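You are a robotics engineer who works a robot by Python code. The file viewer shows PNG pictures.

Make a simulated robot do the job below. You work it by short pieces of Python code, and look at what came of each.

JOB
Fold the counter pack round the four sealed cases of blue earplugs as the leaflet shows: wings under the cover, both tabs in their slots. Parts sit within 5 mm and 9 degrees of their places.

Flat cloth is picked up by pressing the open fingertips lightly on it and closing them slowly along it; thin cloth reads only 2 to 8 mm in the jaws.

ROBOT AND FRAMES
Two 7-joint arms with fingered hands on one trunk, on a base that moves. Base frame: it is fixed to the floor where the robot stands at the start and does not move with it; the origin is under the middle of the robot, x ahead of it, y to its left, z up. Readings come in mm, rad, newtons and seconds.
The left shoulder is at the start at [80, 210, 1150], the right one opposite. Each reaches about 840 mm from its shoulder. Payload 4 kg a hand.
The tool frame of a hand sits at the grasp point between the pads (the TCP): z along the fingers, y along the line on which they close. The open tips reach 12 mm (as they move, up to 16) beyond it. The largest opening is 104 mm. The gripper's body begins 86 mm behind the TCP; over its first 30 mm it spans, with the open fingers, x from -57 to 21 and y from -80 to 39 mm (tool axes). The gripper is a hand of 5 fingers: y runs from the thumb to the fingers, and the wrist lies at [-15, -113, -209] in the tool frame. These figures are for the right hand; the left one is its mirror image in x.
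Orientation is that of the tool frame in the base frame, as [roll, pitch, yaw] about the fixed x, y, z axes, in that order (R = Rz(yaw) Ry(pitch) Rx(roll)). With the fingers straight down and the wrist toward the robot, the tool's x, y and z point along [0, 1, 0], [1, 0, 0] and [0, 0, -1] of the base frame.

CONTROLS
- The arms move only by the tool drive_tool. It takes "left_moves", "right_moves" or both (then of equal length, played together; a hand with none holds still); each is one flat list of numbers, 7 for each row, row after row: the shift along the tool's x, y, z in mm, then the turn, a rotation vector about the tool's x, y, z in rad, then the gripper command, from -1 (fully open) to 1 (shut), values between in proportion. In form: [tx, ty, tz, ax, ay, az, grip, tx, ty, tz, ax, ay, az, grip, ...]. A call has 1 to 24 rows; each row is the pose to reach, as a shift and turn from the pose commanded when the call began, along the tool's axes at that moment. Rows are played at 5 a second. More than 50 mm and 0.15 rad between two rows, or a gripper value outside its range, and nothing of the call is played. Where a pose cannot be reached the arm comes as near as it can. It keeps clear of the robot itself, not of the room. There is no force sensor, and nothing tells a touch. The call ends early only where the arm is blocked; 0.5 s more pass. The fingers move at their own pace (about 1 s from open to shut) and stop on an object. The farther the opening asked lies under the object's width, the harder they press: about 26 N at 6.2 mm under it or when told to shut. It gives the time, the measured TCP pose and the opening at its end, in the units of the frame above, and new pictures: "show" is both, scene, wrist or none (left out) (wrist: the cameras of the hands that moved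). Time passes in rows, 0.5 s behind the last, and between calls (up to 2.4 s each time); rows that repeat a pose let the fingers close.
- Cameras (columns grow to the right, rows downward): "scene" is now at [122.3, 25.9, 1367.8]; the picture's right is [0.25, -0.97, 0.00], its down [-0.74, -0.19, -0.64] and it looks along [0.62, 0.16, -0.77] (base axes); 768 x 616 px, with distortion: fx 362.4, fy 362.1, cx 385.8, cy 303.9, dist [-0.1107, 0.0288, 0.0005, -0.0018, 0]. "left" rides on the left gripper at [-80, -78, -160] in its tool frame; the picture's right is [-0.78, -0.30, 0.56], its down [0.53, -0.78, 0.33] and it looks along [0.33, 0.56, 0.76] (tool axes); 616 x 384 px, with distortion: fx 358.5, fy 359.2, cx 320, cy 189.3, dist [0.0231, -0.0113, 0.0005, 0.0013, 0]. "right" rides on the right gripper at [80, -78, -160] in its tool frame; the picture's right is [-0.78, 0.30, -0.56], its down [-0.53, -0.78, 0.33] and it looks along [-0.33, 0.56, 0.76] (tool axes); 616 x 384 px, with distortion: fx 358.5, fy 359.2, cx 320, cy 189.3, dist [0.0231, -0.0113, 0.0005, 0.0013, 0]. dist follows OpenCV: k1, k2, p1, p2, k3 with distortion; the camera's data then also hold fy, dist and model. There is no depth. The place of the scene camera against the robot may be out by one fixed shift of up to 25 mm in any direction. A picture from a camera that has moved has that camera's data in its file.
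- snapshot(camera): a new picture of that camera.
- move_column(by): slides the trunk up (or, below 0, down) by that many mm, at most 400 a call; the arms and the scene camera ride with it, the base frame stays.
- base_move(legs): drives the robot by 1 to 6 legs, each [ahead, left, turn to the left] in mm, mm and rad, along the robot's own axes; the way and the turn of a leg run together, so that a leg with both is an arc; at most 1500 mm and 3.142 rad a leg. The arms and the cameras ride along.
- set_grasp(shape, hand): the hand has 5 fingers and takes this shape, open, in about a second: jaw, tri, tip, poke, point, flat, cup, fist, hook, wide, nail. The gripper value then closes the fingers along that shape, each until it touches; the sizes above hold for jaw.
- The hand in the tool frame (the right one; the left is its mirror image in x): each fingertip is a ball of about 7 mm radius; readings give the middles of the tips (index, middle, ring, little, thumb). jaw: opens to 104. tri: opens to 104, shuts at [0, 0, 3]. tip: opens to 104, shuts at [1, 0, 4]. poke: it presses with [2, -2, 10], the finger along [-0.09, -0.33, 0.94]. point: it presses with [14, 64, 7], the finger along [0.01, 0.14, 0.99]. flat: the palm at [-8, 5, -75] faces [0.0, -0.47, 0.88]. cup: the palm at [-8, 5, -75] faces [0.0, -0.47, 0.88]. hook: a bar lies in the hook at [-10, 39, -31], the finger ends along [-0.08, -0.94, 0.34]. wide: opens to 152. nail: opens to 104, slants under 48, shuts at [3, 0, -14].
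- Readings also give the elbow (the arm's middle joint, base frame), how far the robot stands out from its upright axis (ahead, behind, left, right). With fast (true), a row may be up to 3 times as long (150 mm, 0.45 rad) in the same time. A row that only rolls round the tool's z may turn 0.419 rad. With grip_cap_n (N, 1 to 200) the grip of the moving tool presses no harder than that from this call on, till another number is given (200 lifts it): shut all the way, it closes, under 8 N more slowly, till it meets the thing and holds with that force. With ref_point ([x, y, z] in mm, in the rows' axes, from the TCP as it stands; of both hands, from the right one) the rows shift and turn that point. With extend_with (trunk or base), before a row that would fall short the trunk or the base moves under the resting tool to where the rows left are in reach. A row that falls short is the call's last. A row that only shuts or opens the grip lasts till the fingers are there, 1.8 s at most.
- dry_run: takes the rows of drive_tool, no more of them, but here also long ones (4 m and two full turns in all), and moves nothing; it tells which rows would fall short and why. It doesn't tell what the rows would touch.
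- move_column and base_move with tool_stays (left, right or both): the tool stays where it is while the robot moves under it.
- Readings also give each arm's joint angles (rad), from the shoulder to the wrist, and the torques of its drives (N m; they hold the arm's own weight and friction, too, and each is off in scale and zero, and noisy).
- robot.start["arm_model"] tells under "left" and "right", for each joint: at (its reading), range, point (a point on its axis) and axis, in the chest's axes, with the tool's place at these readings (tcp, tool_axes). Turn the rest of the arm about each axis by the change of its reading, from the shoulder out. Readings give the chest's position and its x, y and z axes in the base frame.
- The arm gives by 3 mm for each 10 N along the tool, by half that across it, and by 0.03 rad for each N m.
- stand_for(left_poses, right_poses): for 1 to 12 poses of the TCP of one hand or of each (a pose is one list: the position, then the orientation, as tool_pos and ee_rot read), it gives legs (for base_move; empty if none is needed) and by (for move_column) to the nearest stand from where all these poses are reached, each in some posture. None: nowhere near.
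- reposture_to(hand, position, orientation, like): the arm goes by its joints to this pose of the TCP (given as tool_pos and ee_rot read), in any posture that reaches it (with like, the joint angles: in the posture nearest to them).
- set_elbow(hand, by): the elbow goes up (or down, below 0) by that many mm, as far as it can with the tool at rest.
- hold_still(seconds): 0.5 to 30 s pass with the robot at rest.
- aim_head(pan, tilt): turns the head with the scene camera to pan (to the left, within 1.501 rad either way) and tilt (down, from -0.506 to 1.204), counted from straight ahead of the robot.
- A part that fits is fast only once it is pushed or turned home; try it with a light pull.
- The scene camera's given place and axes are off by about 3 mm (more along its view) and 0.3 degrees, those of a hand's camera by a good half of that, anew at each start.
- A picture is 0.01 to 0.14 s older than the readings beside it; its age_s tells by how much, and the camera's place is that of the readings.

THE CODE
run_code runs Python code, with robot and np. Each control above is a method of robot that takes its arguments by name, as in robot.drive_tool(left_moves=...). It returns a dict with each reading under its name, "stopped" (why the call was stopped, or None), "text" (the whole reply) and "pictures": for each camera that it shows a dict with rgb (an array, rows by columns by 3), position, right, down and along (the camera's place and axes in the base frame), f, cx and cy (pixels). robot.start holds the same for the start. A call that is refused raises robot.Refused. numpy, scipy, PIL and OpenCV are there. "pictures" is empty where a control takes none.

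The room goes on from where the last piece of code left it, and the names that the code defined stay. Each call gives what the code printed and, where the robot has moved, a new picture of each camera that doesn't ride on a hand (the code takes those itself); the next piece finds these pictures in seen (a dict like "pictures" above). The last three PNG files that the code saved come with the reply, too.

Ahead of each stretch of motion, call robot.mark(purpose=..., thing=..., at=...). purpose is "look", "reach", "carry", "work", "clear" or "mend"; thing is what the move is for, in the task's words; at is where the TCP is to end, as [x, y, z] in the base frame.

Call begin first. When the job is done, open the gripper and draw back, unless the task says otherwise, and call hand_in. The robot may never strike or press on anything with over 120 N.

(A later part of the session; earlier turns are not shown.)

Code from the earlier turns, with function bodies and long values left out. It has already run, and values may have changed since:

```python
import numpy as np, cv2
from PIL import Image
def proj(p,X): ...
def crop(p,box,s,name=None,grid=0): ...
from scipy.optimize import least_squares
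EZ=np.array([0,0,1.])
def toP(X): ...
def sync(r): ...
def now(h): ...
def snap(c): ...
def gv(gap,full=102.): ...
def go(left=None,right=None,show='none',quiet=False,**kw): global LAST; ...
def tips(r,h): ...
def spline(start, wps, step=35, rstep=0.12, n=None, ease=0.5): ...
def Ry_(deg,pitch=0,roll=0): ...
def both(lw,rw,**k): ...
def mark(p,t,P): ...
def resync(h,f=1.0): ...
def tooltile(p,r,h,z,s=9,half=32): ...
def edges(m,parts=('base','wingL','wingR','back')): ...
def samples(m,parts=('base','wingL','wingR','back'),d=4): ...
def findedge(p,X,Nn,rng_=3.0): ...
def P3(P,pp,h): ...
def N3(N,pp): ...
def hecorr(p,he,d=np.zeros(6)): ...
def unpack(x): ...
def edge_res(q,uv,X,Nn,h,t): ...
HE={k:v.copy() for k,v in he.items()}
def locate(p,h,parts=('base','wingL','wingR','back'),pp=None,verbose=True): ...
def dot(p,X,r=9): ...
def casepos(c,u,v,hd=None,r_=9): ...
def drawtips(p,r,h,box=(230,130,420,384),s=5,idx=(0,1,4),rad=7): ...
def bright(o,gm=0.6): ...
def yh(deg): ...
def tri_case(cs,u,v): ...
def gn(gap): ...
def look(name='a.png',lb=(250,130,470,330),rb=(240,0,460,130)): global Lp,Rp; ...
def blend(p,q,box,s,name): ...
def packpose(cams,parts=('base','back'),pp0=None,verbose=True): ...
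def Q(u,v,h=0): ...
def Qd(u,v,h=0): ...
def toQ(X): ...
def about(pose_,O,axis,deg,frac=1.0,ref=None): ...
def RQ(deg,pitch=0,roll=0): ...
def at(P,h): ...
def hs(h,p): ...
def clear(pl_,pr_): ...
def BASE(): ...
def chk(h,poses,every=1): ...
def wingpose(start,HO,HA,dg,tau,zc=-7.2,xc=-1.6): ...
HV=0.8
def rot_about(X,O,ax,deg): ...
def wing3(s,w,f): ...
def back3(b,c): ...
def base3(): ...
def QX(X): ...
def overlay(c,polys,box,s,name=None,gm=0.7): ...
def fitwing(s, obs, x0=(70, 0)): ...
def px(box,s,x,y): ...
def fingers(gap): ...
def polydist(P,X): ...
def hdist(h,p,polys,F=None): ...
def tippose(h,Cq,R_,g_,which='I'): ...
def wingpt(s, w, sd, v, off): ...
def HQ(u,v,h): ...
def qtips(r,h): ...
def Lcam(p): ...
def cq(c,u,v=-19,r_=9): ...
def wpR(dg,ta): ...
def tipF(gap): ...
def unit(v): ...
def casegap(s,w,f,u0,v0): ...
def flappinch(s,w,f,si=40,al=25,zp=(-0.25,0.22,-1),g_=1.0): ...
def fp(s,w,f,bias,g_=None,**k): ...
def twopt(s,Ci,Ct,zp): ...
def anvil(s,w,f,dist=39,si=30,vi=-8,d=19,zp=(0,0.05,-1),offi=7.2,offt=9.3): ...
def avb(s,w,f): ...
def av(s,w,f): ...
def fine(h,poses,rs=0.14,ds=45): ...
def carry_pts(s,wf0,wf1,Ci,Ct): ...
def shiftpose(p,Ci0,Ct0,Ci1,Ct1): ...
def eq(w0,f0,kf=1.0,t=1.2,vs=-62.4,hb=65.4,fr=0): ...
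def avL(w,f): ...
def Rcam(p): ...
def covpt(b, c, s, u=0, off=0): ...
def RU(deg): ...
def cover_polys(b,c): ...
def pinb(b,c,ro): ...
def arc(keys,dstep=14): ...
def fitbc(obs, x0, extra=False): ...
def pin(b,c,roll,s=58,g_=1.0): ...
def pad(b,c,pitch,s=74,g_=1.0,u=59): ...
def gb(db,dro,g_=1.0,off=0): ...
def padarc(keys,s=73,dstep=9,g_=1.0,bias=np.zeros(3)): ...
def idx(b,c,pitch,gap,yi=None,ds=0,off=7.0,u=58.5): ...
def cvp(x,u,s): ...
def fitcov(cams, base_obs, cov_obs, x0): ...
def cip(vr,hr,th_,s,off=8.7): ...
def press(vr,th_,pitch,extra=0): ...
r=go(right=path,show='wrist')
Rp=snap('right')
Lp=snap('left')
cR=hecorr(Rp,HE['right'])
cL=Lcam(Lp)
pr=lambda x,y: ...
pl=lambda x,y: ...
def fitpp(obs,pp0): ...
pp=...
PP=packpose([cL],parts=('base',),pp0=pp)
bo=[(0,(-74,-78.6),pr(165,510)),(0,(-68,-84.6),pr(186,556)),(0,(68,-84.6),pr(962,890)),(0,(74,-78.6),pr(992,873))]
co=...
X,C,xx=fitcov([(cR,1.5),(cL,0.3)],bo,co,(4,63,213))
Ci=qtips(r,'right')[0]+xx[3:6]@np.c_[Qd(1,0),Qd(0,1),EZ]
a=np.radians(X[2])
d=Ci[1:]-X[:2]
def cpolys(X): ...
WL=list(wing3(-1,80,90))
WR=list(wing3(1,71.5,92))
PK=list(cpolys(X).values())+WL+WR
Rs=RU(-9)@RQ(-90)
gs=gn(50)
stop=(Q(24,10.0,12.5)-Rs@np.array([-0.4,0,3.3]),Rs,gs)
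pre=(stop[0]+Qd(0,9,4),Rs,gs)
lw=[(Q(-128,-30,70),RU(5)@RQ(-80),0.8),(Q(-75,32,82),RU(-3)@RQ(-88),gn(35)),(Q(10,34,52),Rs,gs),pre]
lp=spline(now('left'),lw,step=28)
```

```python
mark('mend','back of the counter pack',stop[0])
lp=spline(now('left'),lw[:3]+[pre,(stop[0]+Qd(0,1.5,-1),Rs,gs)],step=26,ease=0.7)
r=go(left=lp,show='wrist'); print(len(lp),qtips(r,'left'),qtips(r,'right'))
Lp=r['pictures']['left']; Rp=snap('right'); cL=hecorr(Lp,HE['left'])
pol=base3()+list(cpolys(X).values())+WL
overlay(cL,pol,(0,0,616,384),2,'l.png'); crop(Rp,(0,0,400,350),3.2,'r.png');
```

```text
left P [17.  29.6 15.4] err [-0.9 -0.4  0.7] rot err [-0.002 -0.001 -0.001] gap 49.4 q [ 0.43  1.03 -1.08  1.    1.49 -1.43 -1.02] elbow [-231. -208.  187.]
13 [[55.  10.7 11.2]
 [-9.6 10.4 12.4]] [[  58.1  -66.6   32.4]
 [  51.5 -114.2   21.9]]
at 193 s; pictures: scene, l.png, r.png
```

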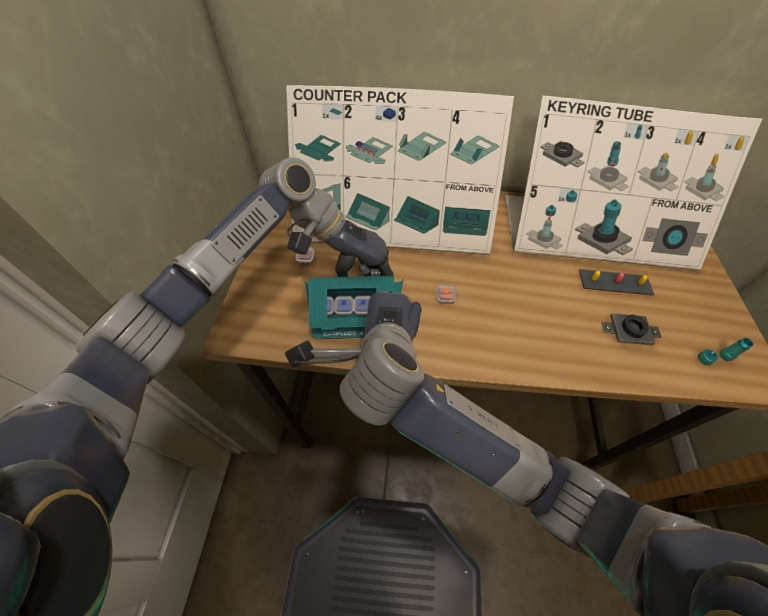

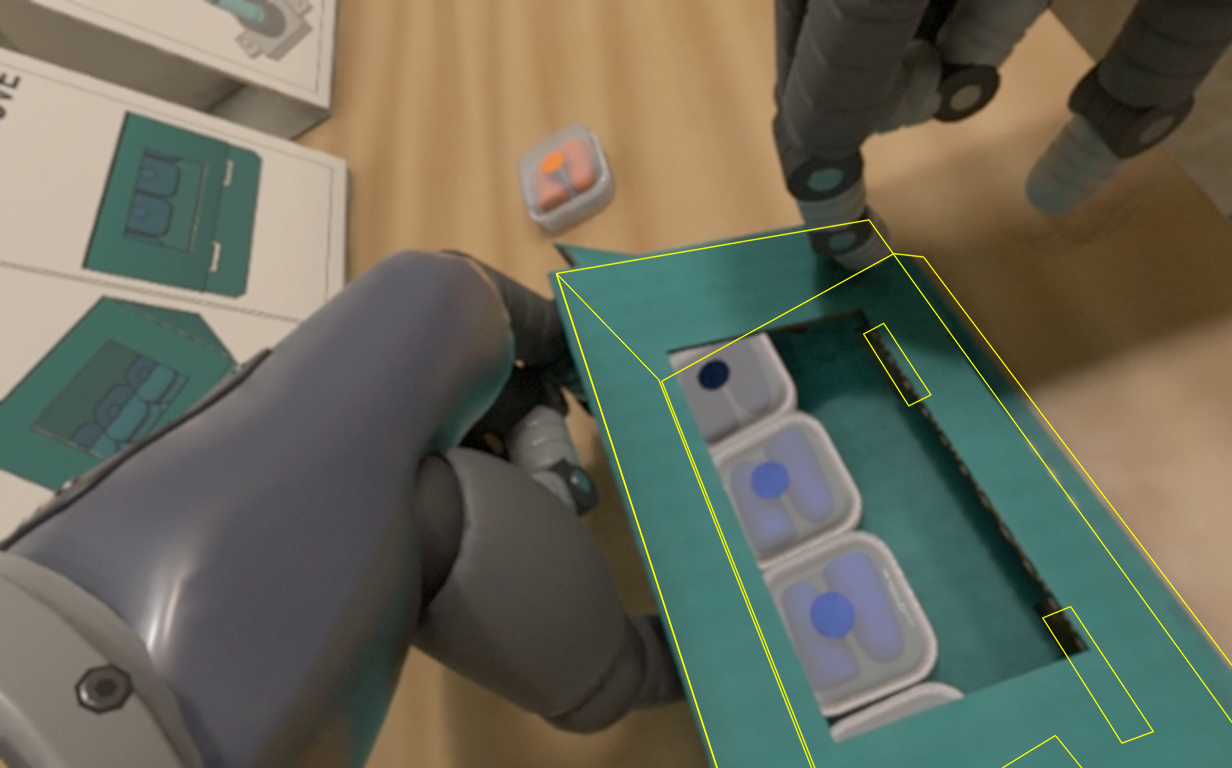

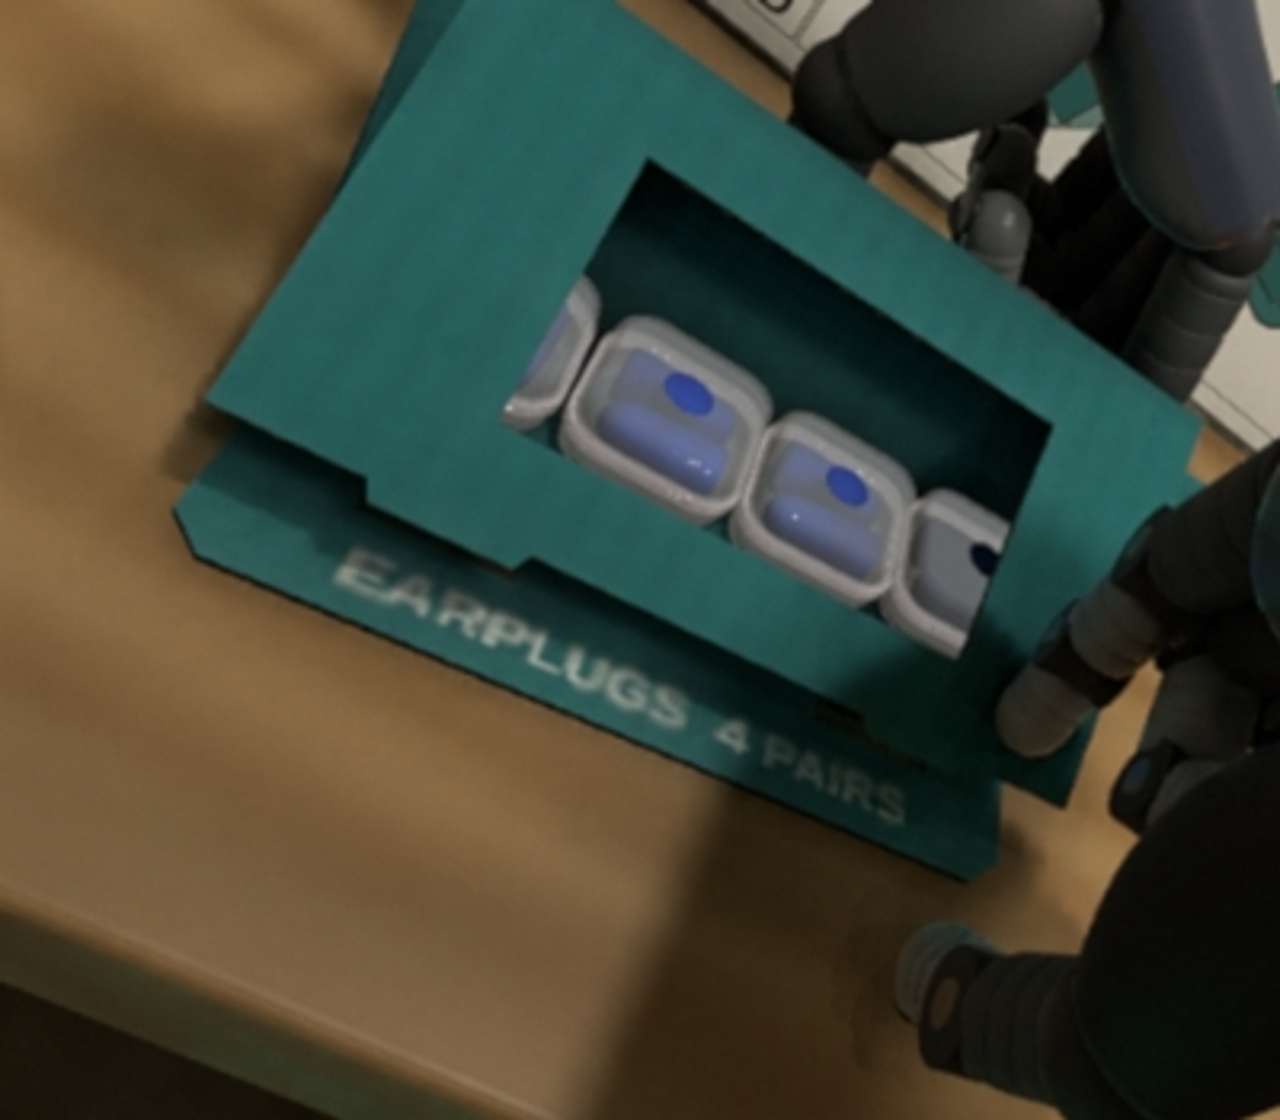

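```python
P0,R0_,g0=now('right'); TIPI=np.array([0.3,24.3,3.3]); I0=P0+R0_@TIPI; PL,RL,gL=now('left')
def both_press(t):
    R_=RU(-8*min(t,1))@R0_
    return (PL+Qd(0,-6*min(1,t*1.6)),RL,gL),(I0+Qd(0.5*t,9.7*t,-11.8*t)-R_@TIPI,R_,g0)
ts=(0.08,0.22,0.4,0.56,0.68,0.72)
mark('work','cover of the counter pack',both_press(1)[1][0])
r=go(left=[both_press(t)[0] for t in ts],right=[both_press(t)[1] for t in ts],show='wrist'); print(qtips(r,'left'),qtips(r,'right'),r['right_joint torques'])
Lp=r['pictures']['left']; Rp=r['pictures']['right']; cL=hecorr(Lp,HE['left']); cR=hecorr(Rp,HE['right'])
crop(Lp,(250,80,616,384),3.4,'l.png'); crop(Rp,(0,0,400,350),3.2,'r.png');
```

```text
left P [17.6 23.4 14.1] err [-0.9 -0.6 -0.6] rot err [ 0.    -0.003 -0.003] gap 49.9 q [ 0.45  1.02 -1.08  1.04  1.48 -1.44 -1.  ] elbow [-234. -211.  183.]
right P [ 60.7 -62.1  25.8] err [ 0.7  0.1 -0.7] rot err [-0.001  0.001  0.001] gap 33.1 q [-0.03  0.48 -1.01  1.77 -0.28 -1.62  1.  ] elbow [ 320. -298.   78.]
[[54.9  4.6  9.8]
 [-9.7  4.2 11.2]] [[  59.8  -60.1   24.8]
 [  53.1 -108.5   19.2]] [0.94, 7.98, 0.1, 5.39, -1.07, 0.34, -0.2]
at 195 s; pictures: scene, l.png, r.png
```

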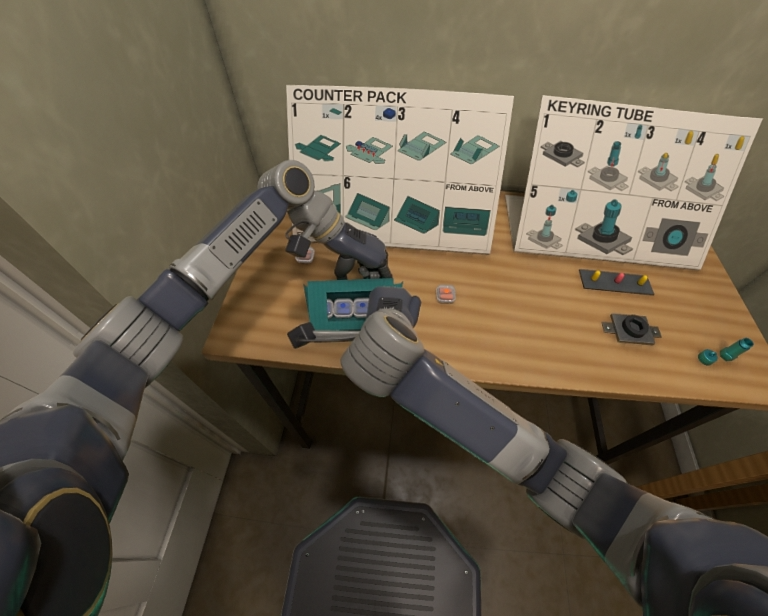

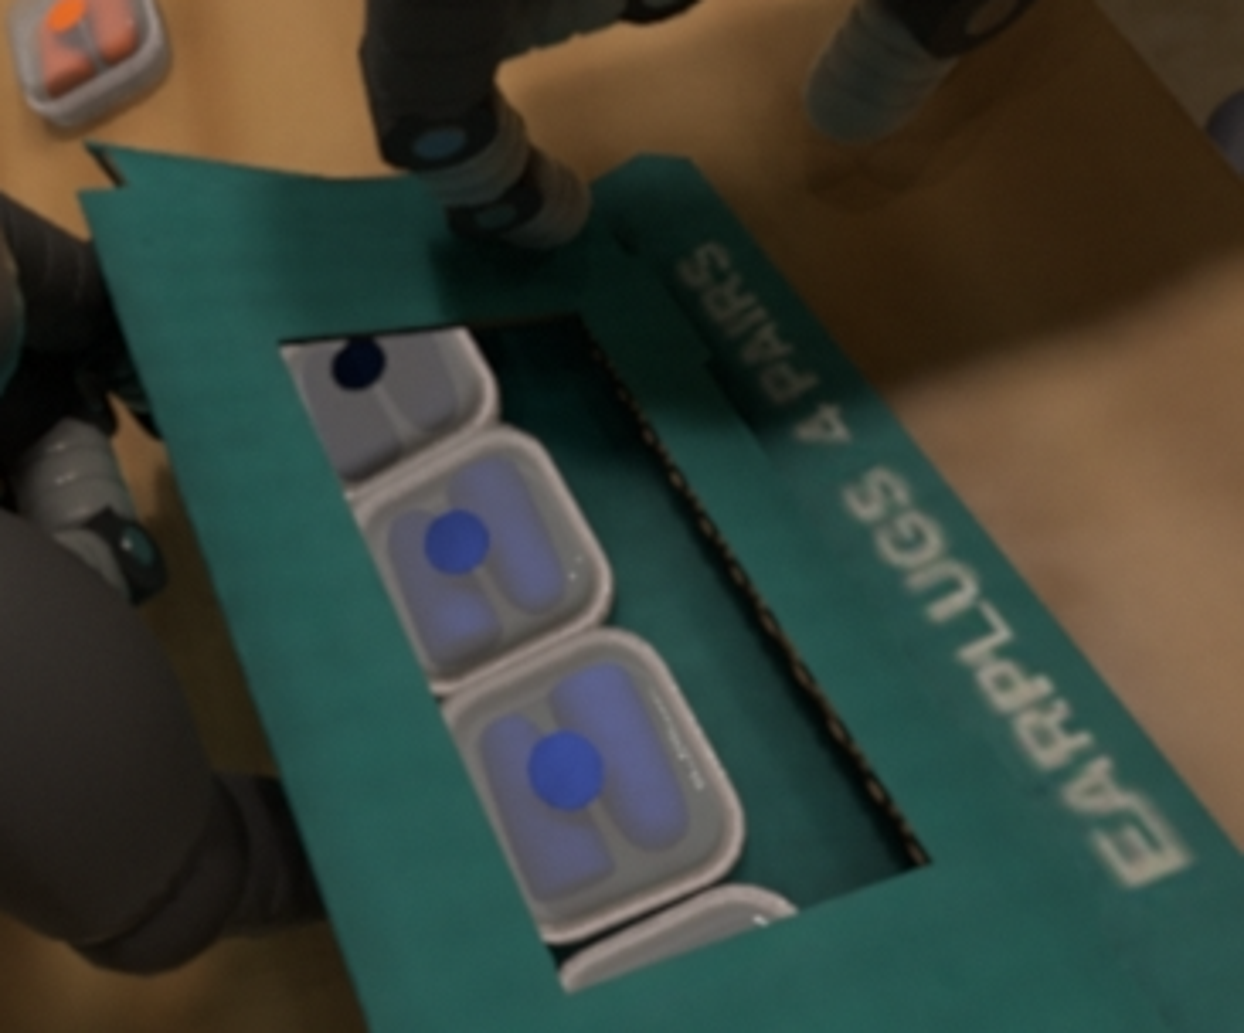

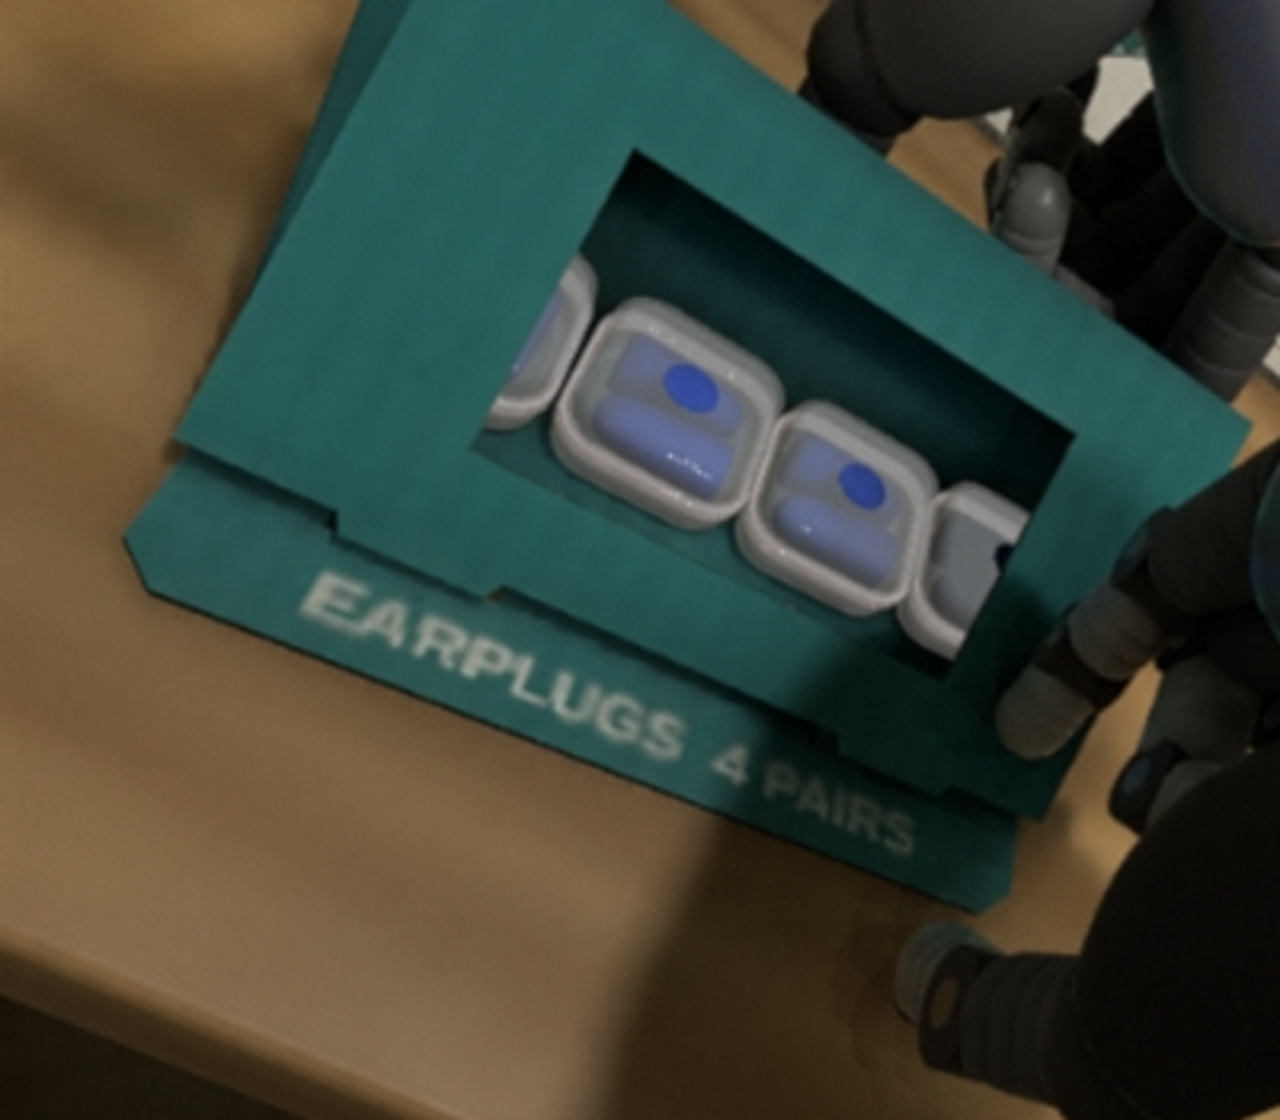

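```python
pr=lambda x,y:px((0,0),3.2,x,y); pl=lambda x,y:px((250,80),3.4,x,y)
bo=[(0,(-74,-78.6),pr(124,537)),(0,(-68,-84.6),pr(147,588)),(0,(68,-84.6),pr(976,909)),(0,(74,-78.6),pr(1009,892)),(1,(68,-84.6),pl(690,158)),(1,(74,-78.6),pl(643,152))]
co=[(0,(-75,87.8),pr(176,438)),(0,(75,87.8),pr(1041,821)),(0,(-42.9,19.3),pr(635,147)),(0,(42.9,19.3),pr(1076,434)),(0,(-42.9,70.8),pr(470,449)),(0,(42.9,70.8),pr(948,681)),(0,(75,0),pr(1252,424)),
    (1,(75,0),pl(78,193)),(1,(42.9,19.3),pl(277,341)),(1,(42.9,70.8),pl(581,312)),(1,(-42.9,70.8),pl(932,861)),(1,(-42.9,19.3),pl(566,994))]
PP=fitpp([([cR,cL][i],p,uv) for i,p,uv in bo],PP); UA=Qd(1,0)
X,C,xx=fitcov([(cR,1.5),(cL,1.5)],bo,co,(1,63,221))
Ci=qtips(r,'right')[0]+xx[3:6]@np.c_[Qd(1,0),Qd(0,1),EZ]; a=np.radians(X[2]); d=Ci[1:]-X[:2]
print('index',Ci,'s',d@[np.cos(a),np.sin(a)],'off',d@[np.sin(a),-np.cos(a)],'b',np.degrees(np.arctan2(X[1],X[0]-HV)),np.hypot(X[1],X[0]-HV),'tab',cvp(X,0,91.3))
tabs=[np.array([cvp(X,s*u,sv) for u,sv in ((30,87.8),(31.5,91.3),(51.5,91.3),(53.5,87.8))]) for s in (1,-1)]
overlay(C[0],base3()+tabs,(30,120,350,300),4,'r.png',gm=0.55);
```

```text
pp [-5.  11.7] 8.17 [-0.8 -1.   0.   0.3  1.9  1.7  0.8  0.7  0.   1.1 -0.6  1.4]
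ridge v,h,theta [1.00e-01 6.39e+01 2.21e+02] cam d [array([-0.2, -0.7,  1.4]), array([ 0.3,  0.7, -0.2])] res [ 0.4 -0.6  1.2  0.6  0.9  1.1 -0.2  0.1  0.6 -0.1 -0.1  0.4 -0.9  0.9
 -0.6  1.1 -0.  -1.   0.3 -1.2  0.1 -0.6 -1.3 -0.4 -0.3  0.3  1.6 -0.4
 -0.7  0.4 -1.3 -0.4  0.4  0.3 -0.2 -0.2]
index [ 58.67750375 -59.43163184  26.19962614] s 69.66947261222371 off 10.562282280122282 b 90.62128779663121 63.89325372275581 tab [  0.         -68.84402655   4.04452858]
at 195 s; pictures: r.png
```

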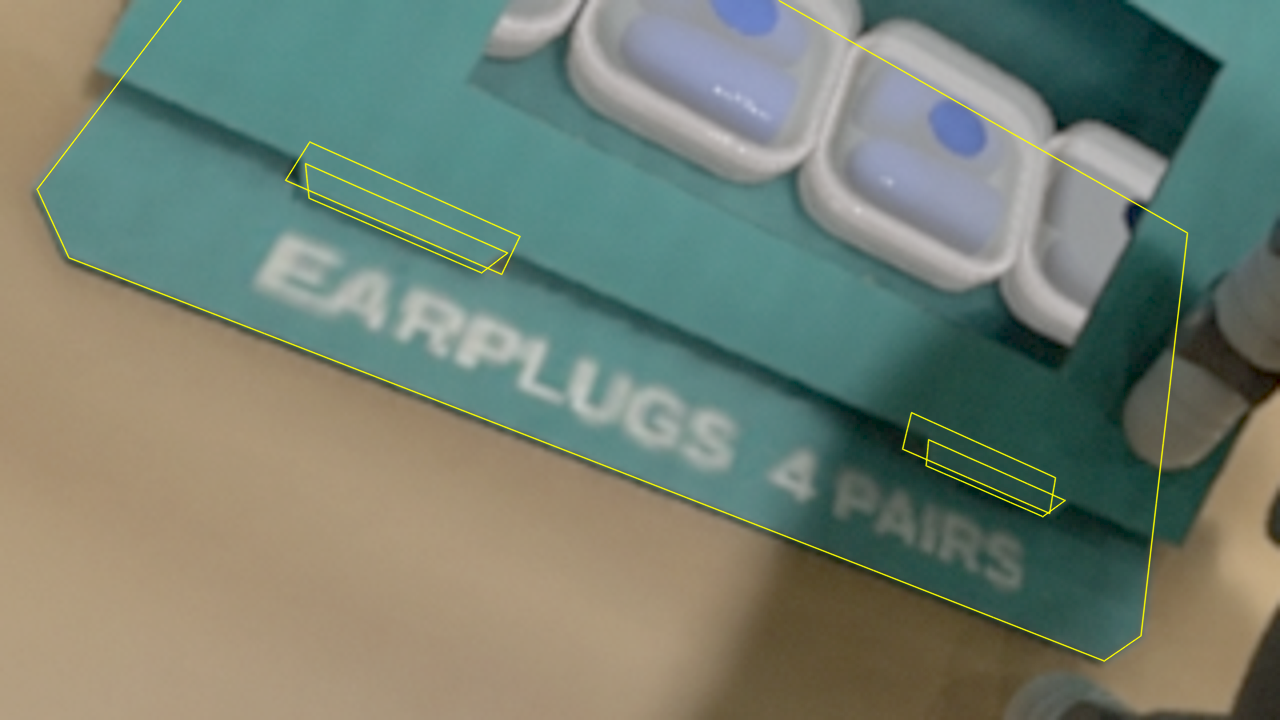

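```python
P0,R0_,g0=now('right')
path=[(P0+Qd(0,4.8*t,-4.4*t),R0_,g0) for t in (0.35,0.7,0.92,1.0)]
mark('work','tabs of the cover',path[-1][0])
r=go(right=path,show='wrist'); print(qtips(r,'left'),qtips(r,'right'),r['right_fingertips'][0],r['right_joint torques'])
Lp=snap('left'); Rp=r['pictures']['right']; cL=hecorr(Lp,HE['left']); cR=hecorr(Rp,HE['right'])
crop(Lp,(250,80,616,384),3.4,'l.png'); Image.fromarray(bright(np.array(crop(Rp,(0,0,400,320),3.2)),0.65)).save('r.png')
```

```text
right P [ 59.6 -57.9  23.6] err [ 0.3 -0.5  1.5] rot err [-0.003  0.003  0.001] gap 32.9 q [-0.03  0.48 -1.01  1.75 -0.28 -1.6   1.  ] elbow [ 325. -300.   78.]
[[55.9  6.4  9.9]
 [-8.7  7.9 11.3]] [[  57.6  -55.5   22.5]
 [  50.3 -102.5   17. ]] [-0.3, 22.5, 4.4] [0.43, 7.99, 0.18, 5.45, -0.95, 0.47, -0.1]
at 196 s; pictures: scene, l.png, r.png
```

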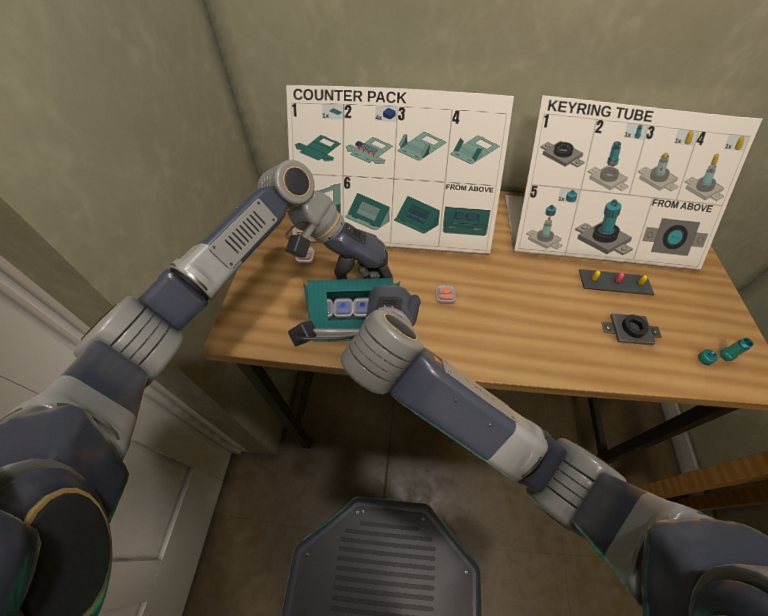

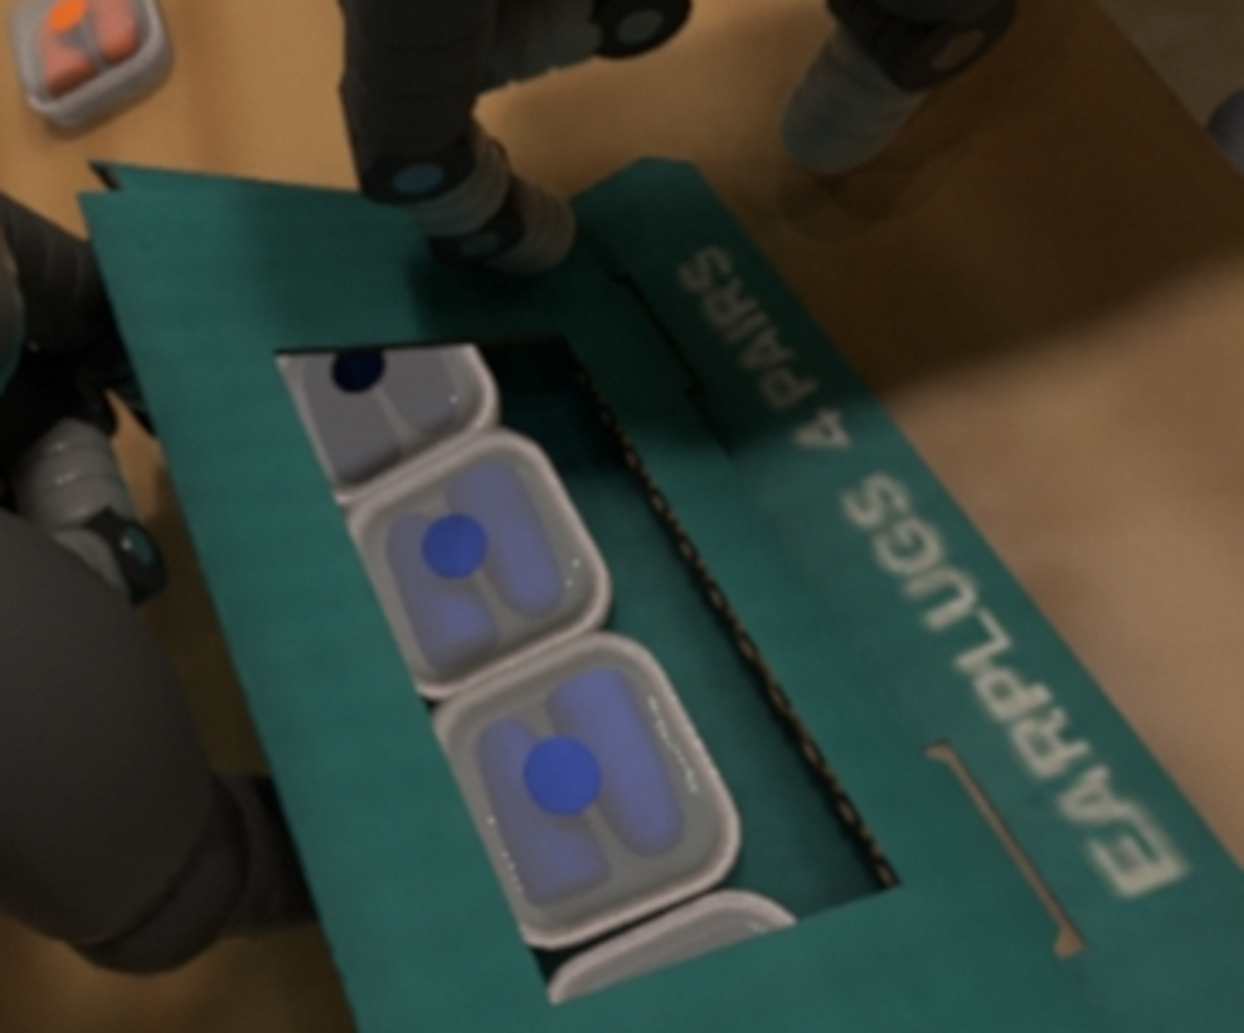

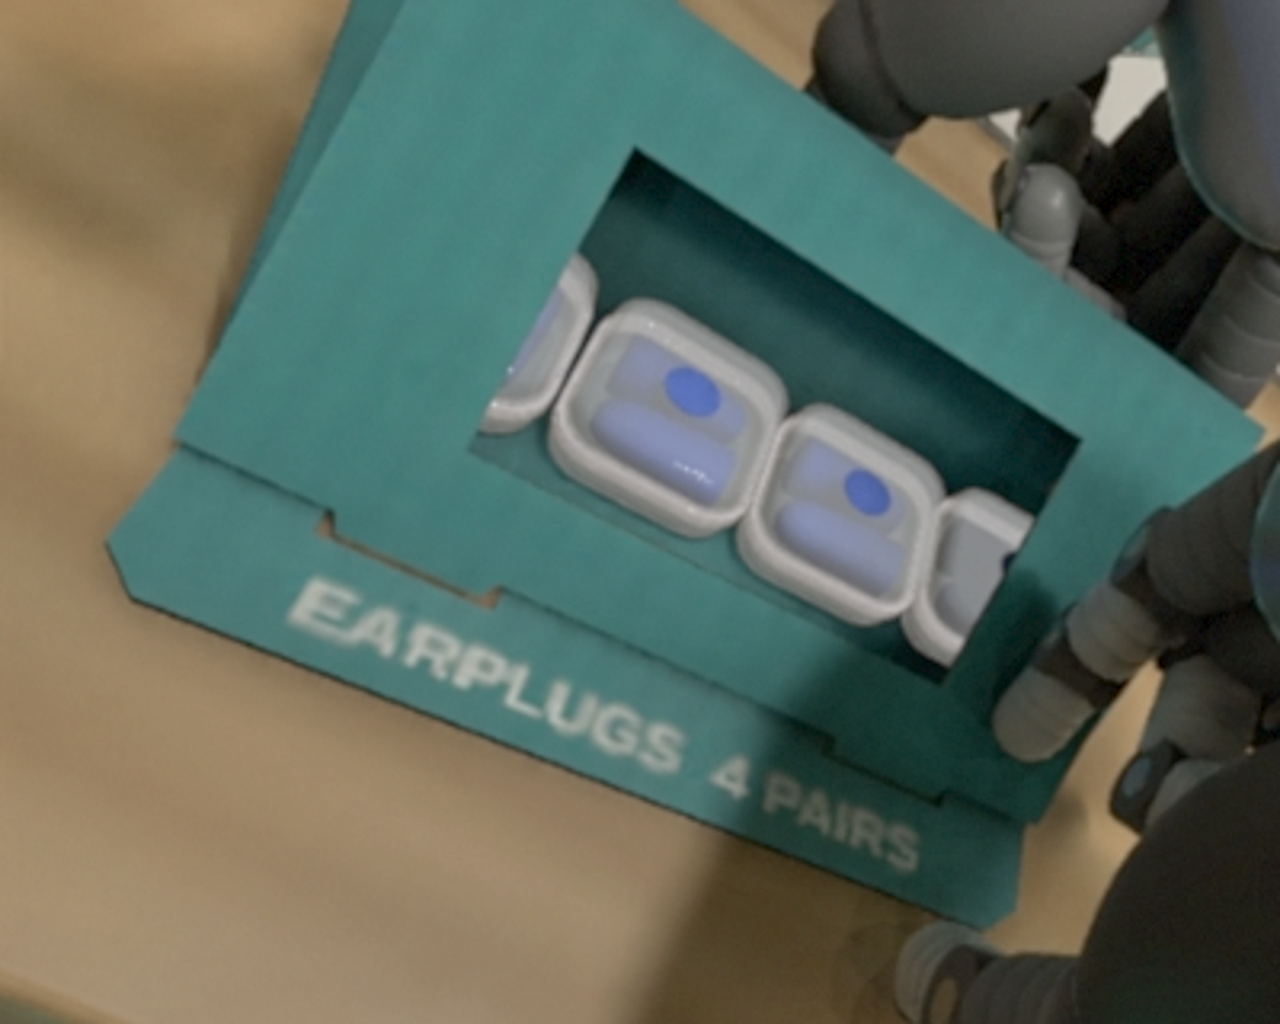

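```python
P0,R0_,g0=now('right')
home=(P0+Qd(0,0.9,-1.5),R0_,g0)
mark('work','tabs of the cover',home[0])
r=go(right=[home]*6,show='wrist'); print(qtips(r,'right'),r['right_joint torques'])
a=bright(np.array(crop(r['pictures']['right'],(20,110,380,310),3.4)),0.65); Lh=snap('left')
off=(P0+Qd(0,-4.5,4.5),R0_,g0)
mark('clear','cover of the counter pack',off[0])
r=go(right=spline(now('right'),[off],n=4),show='wrist'); print(qtips(r,'right'),r['right_joint torques'])
Lp=snap('left'); Rp=r['pictures']['right']; cL=hecorr(Lp,HE['left']); cR=hecorr(Rp,HE['right'])
b=bright(np.array(crop(Rp,(20,110,380,310),3.4)),0.65)
Image.fromarray(np.vstack([a,b])).save('r.png')
Image.fromarray(np.hstack([bright(np.array(crop(x,(380,110,616,384),3)),0.7) for x in (Lh,Lp)])).save('l.png')
```

```text
right P [ 58.5 -56.9  22.4] err [-0.7 -0.3  1.8] rot err [-0.003  0.001  0.   ] gap 34.5 q [-0.03  0.48 -1.01  1.74 -0.28 -1.59  1.  ] elbow [ 322. -301.   78.]
[[  56.6  -54.4   22.7]
 [  49.4 -101.3   15.8]] [0.76, 7.53, 0.57, 4.21, -1.02, 0.53, -0.16]
right P [ 58.6 -61.9  25.4] err [-1.3 -0.  -1.2] rot err [-0.001  0.002  0.001] gap 38.4 q [-0.04  0.48 -1.01  1.76 -0.28 -1.62  1.  ] elbow [ 322. -300.   78.]
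[[  56.5  -53.4   26.1]
 [  48.8 -106.3   18.8]] [0.59, 8.37, 0.08, 5.56, -0.88, 0.35, -0.14]
at 199 s; pictures: scene, r.png, l.png
```

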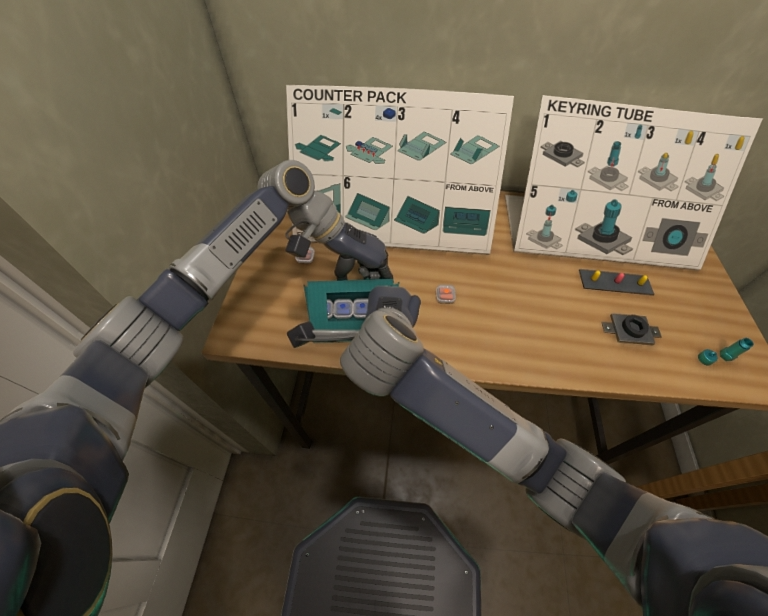

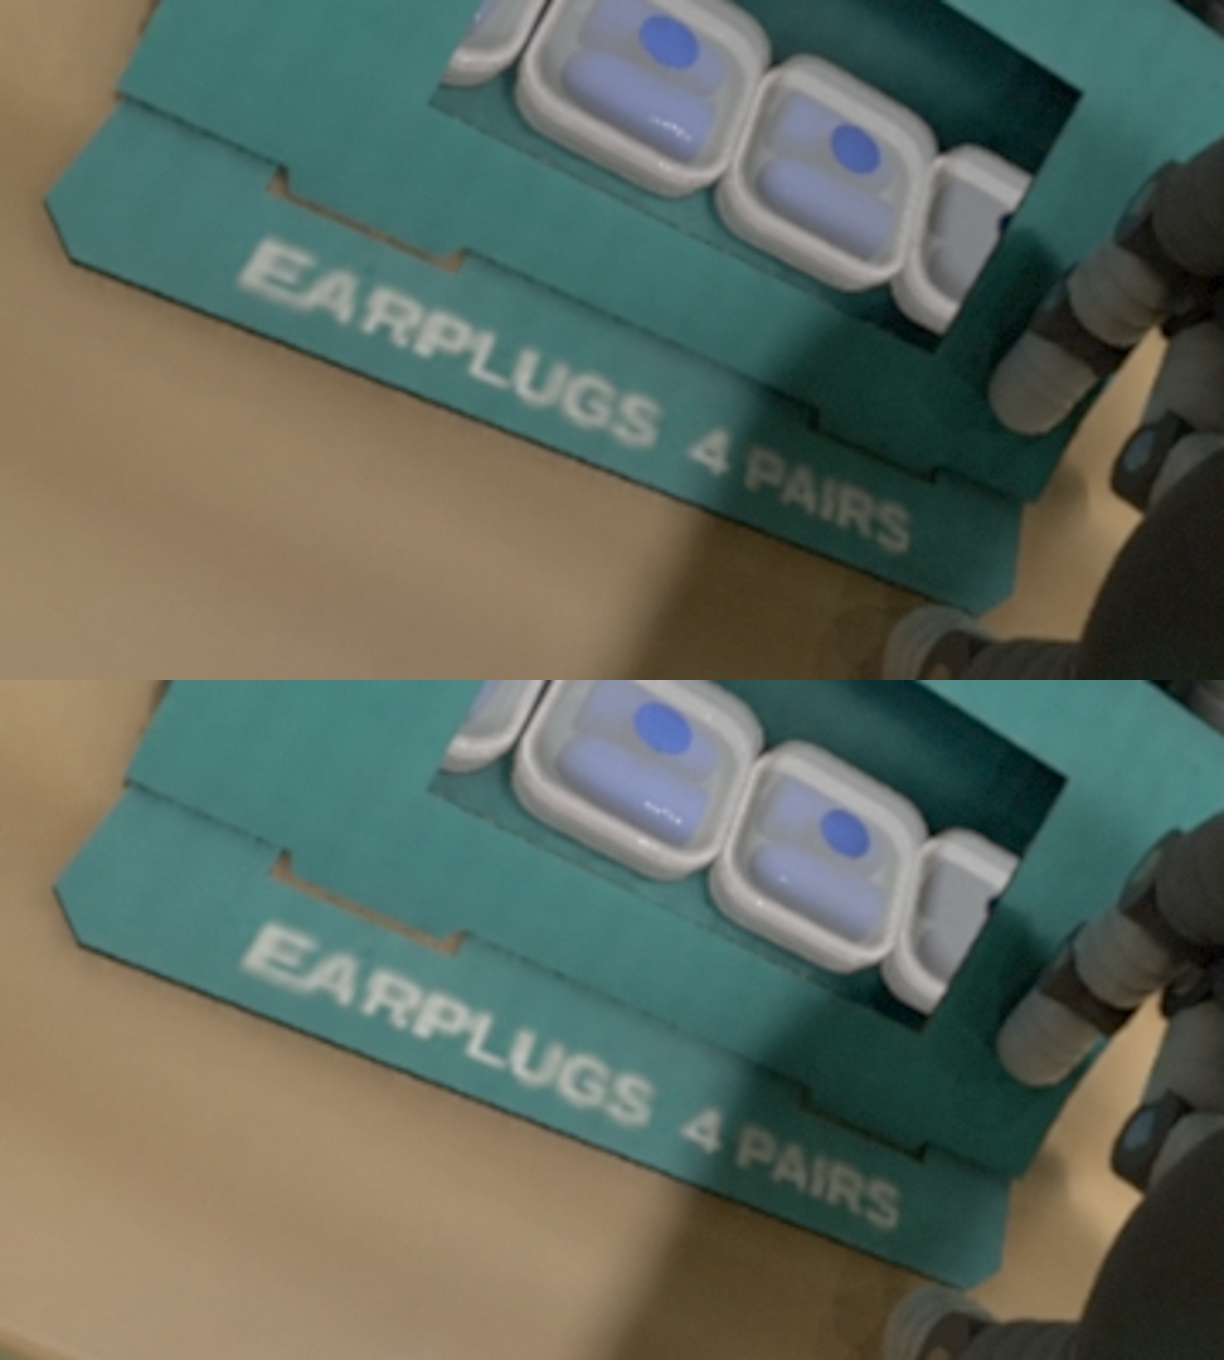

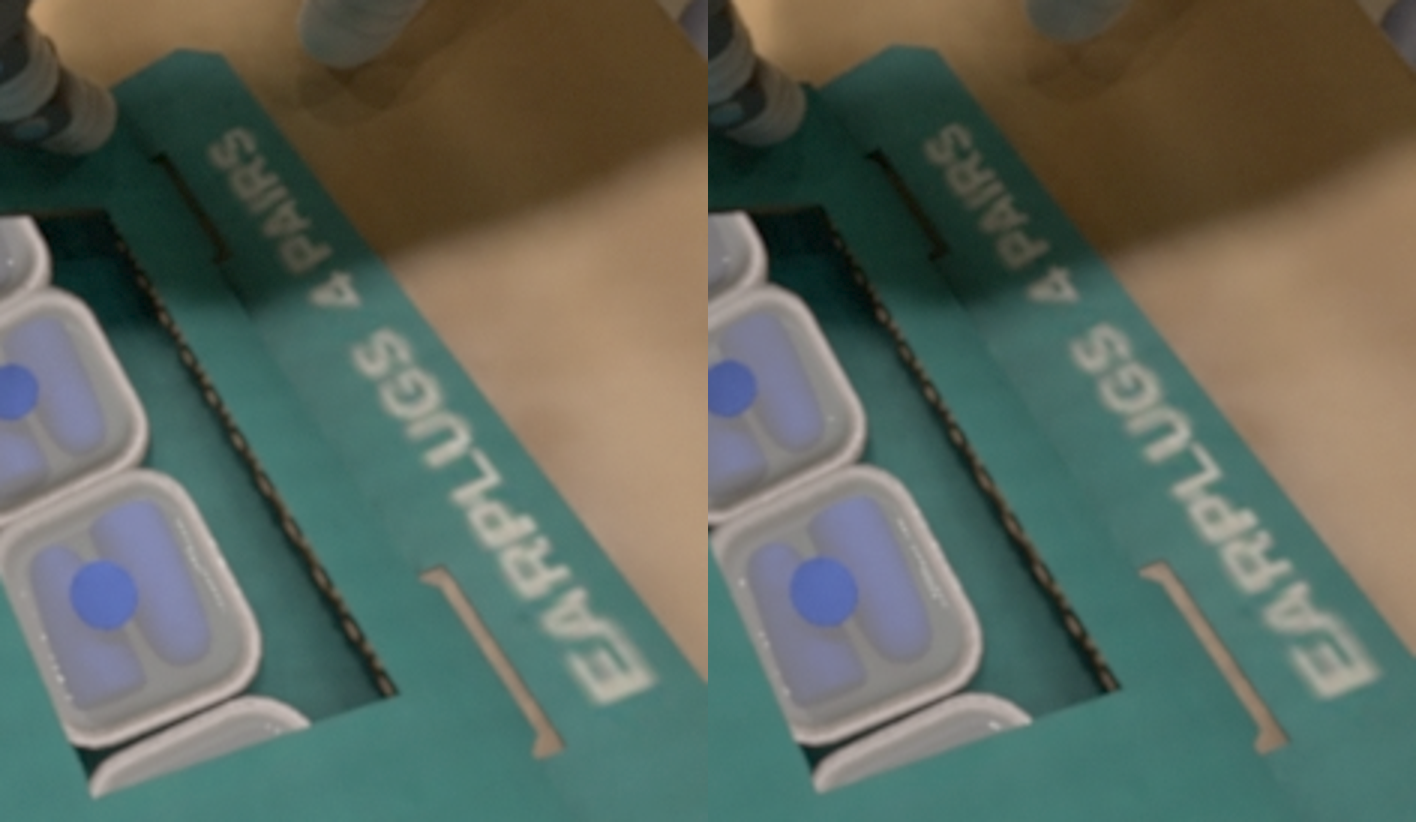

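```python
P0,R0_,g0=now('right')
off=(P0+Qd(3,-7,13),R0_,g0)
mark('clear','cover of the counter pack',off[0])
r=go(right=spline(now('right'),[off],n=4),show='wrist'); print(qtips(r,'right'))
Lp=snap('left'); Rp=r['pictures']['right']; cL=hecorr(Lp,HE['left']); cR=hecorr(Rp,HE['right'])
Image.fromarray(bright(np.array(crop(Rp,(0,0,400,320),3.2)),0.65)).save('r.png'); Image.fromarray(bright(np.array(crop(Lp,(250,80,616,384),3.4)),0.7)).save('l.png')
crop(snap('scene'),(270,240,450,360),7,'s.png')
```

```text
right P [ 64.  -69.3  39.2] err [ 0.1 -0.9 -0.4] rot err [-0.001  0.002  0.001] gap 34.3 q [-0.03  0.5  -1.02  1.82 -0.27 -1.67  0.99] elbow [ 323. -295.   79.]
[[  60.2  -66.3   39.3]
 [  53.  -114.4   32.6]]
at 200 s; pictures: scene, r.png, l.png, s.png
```

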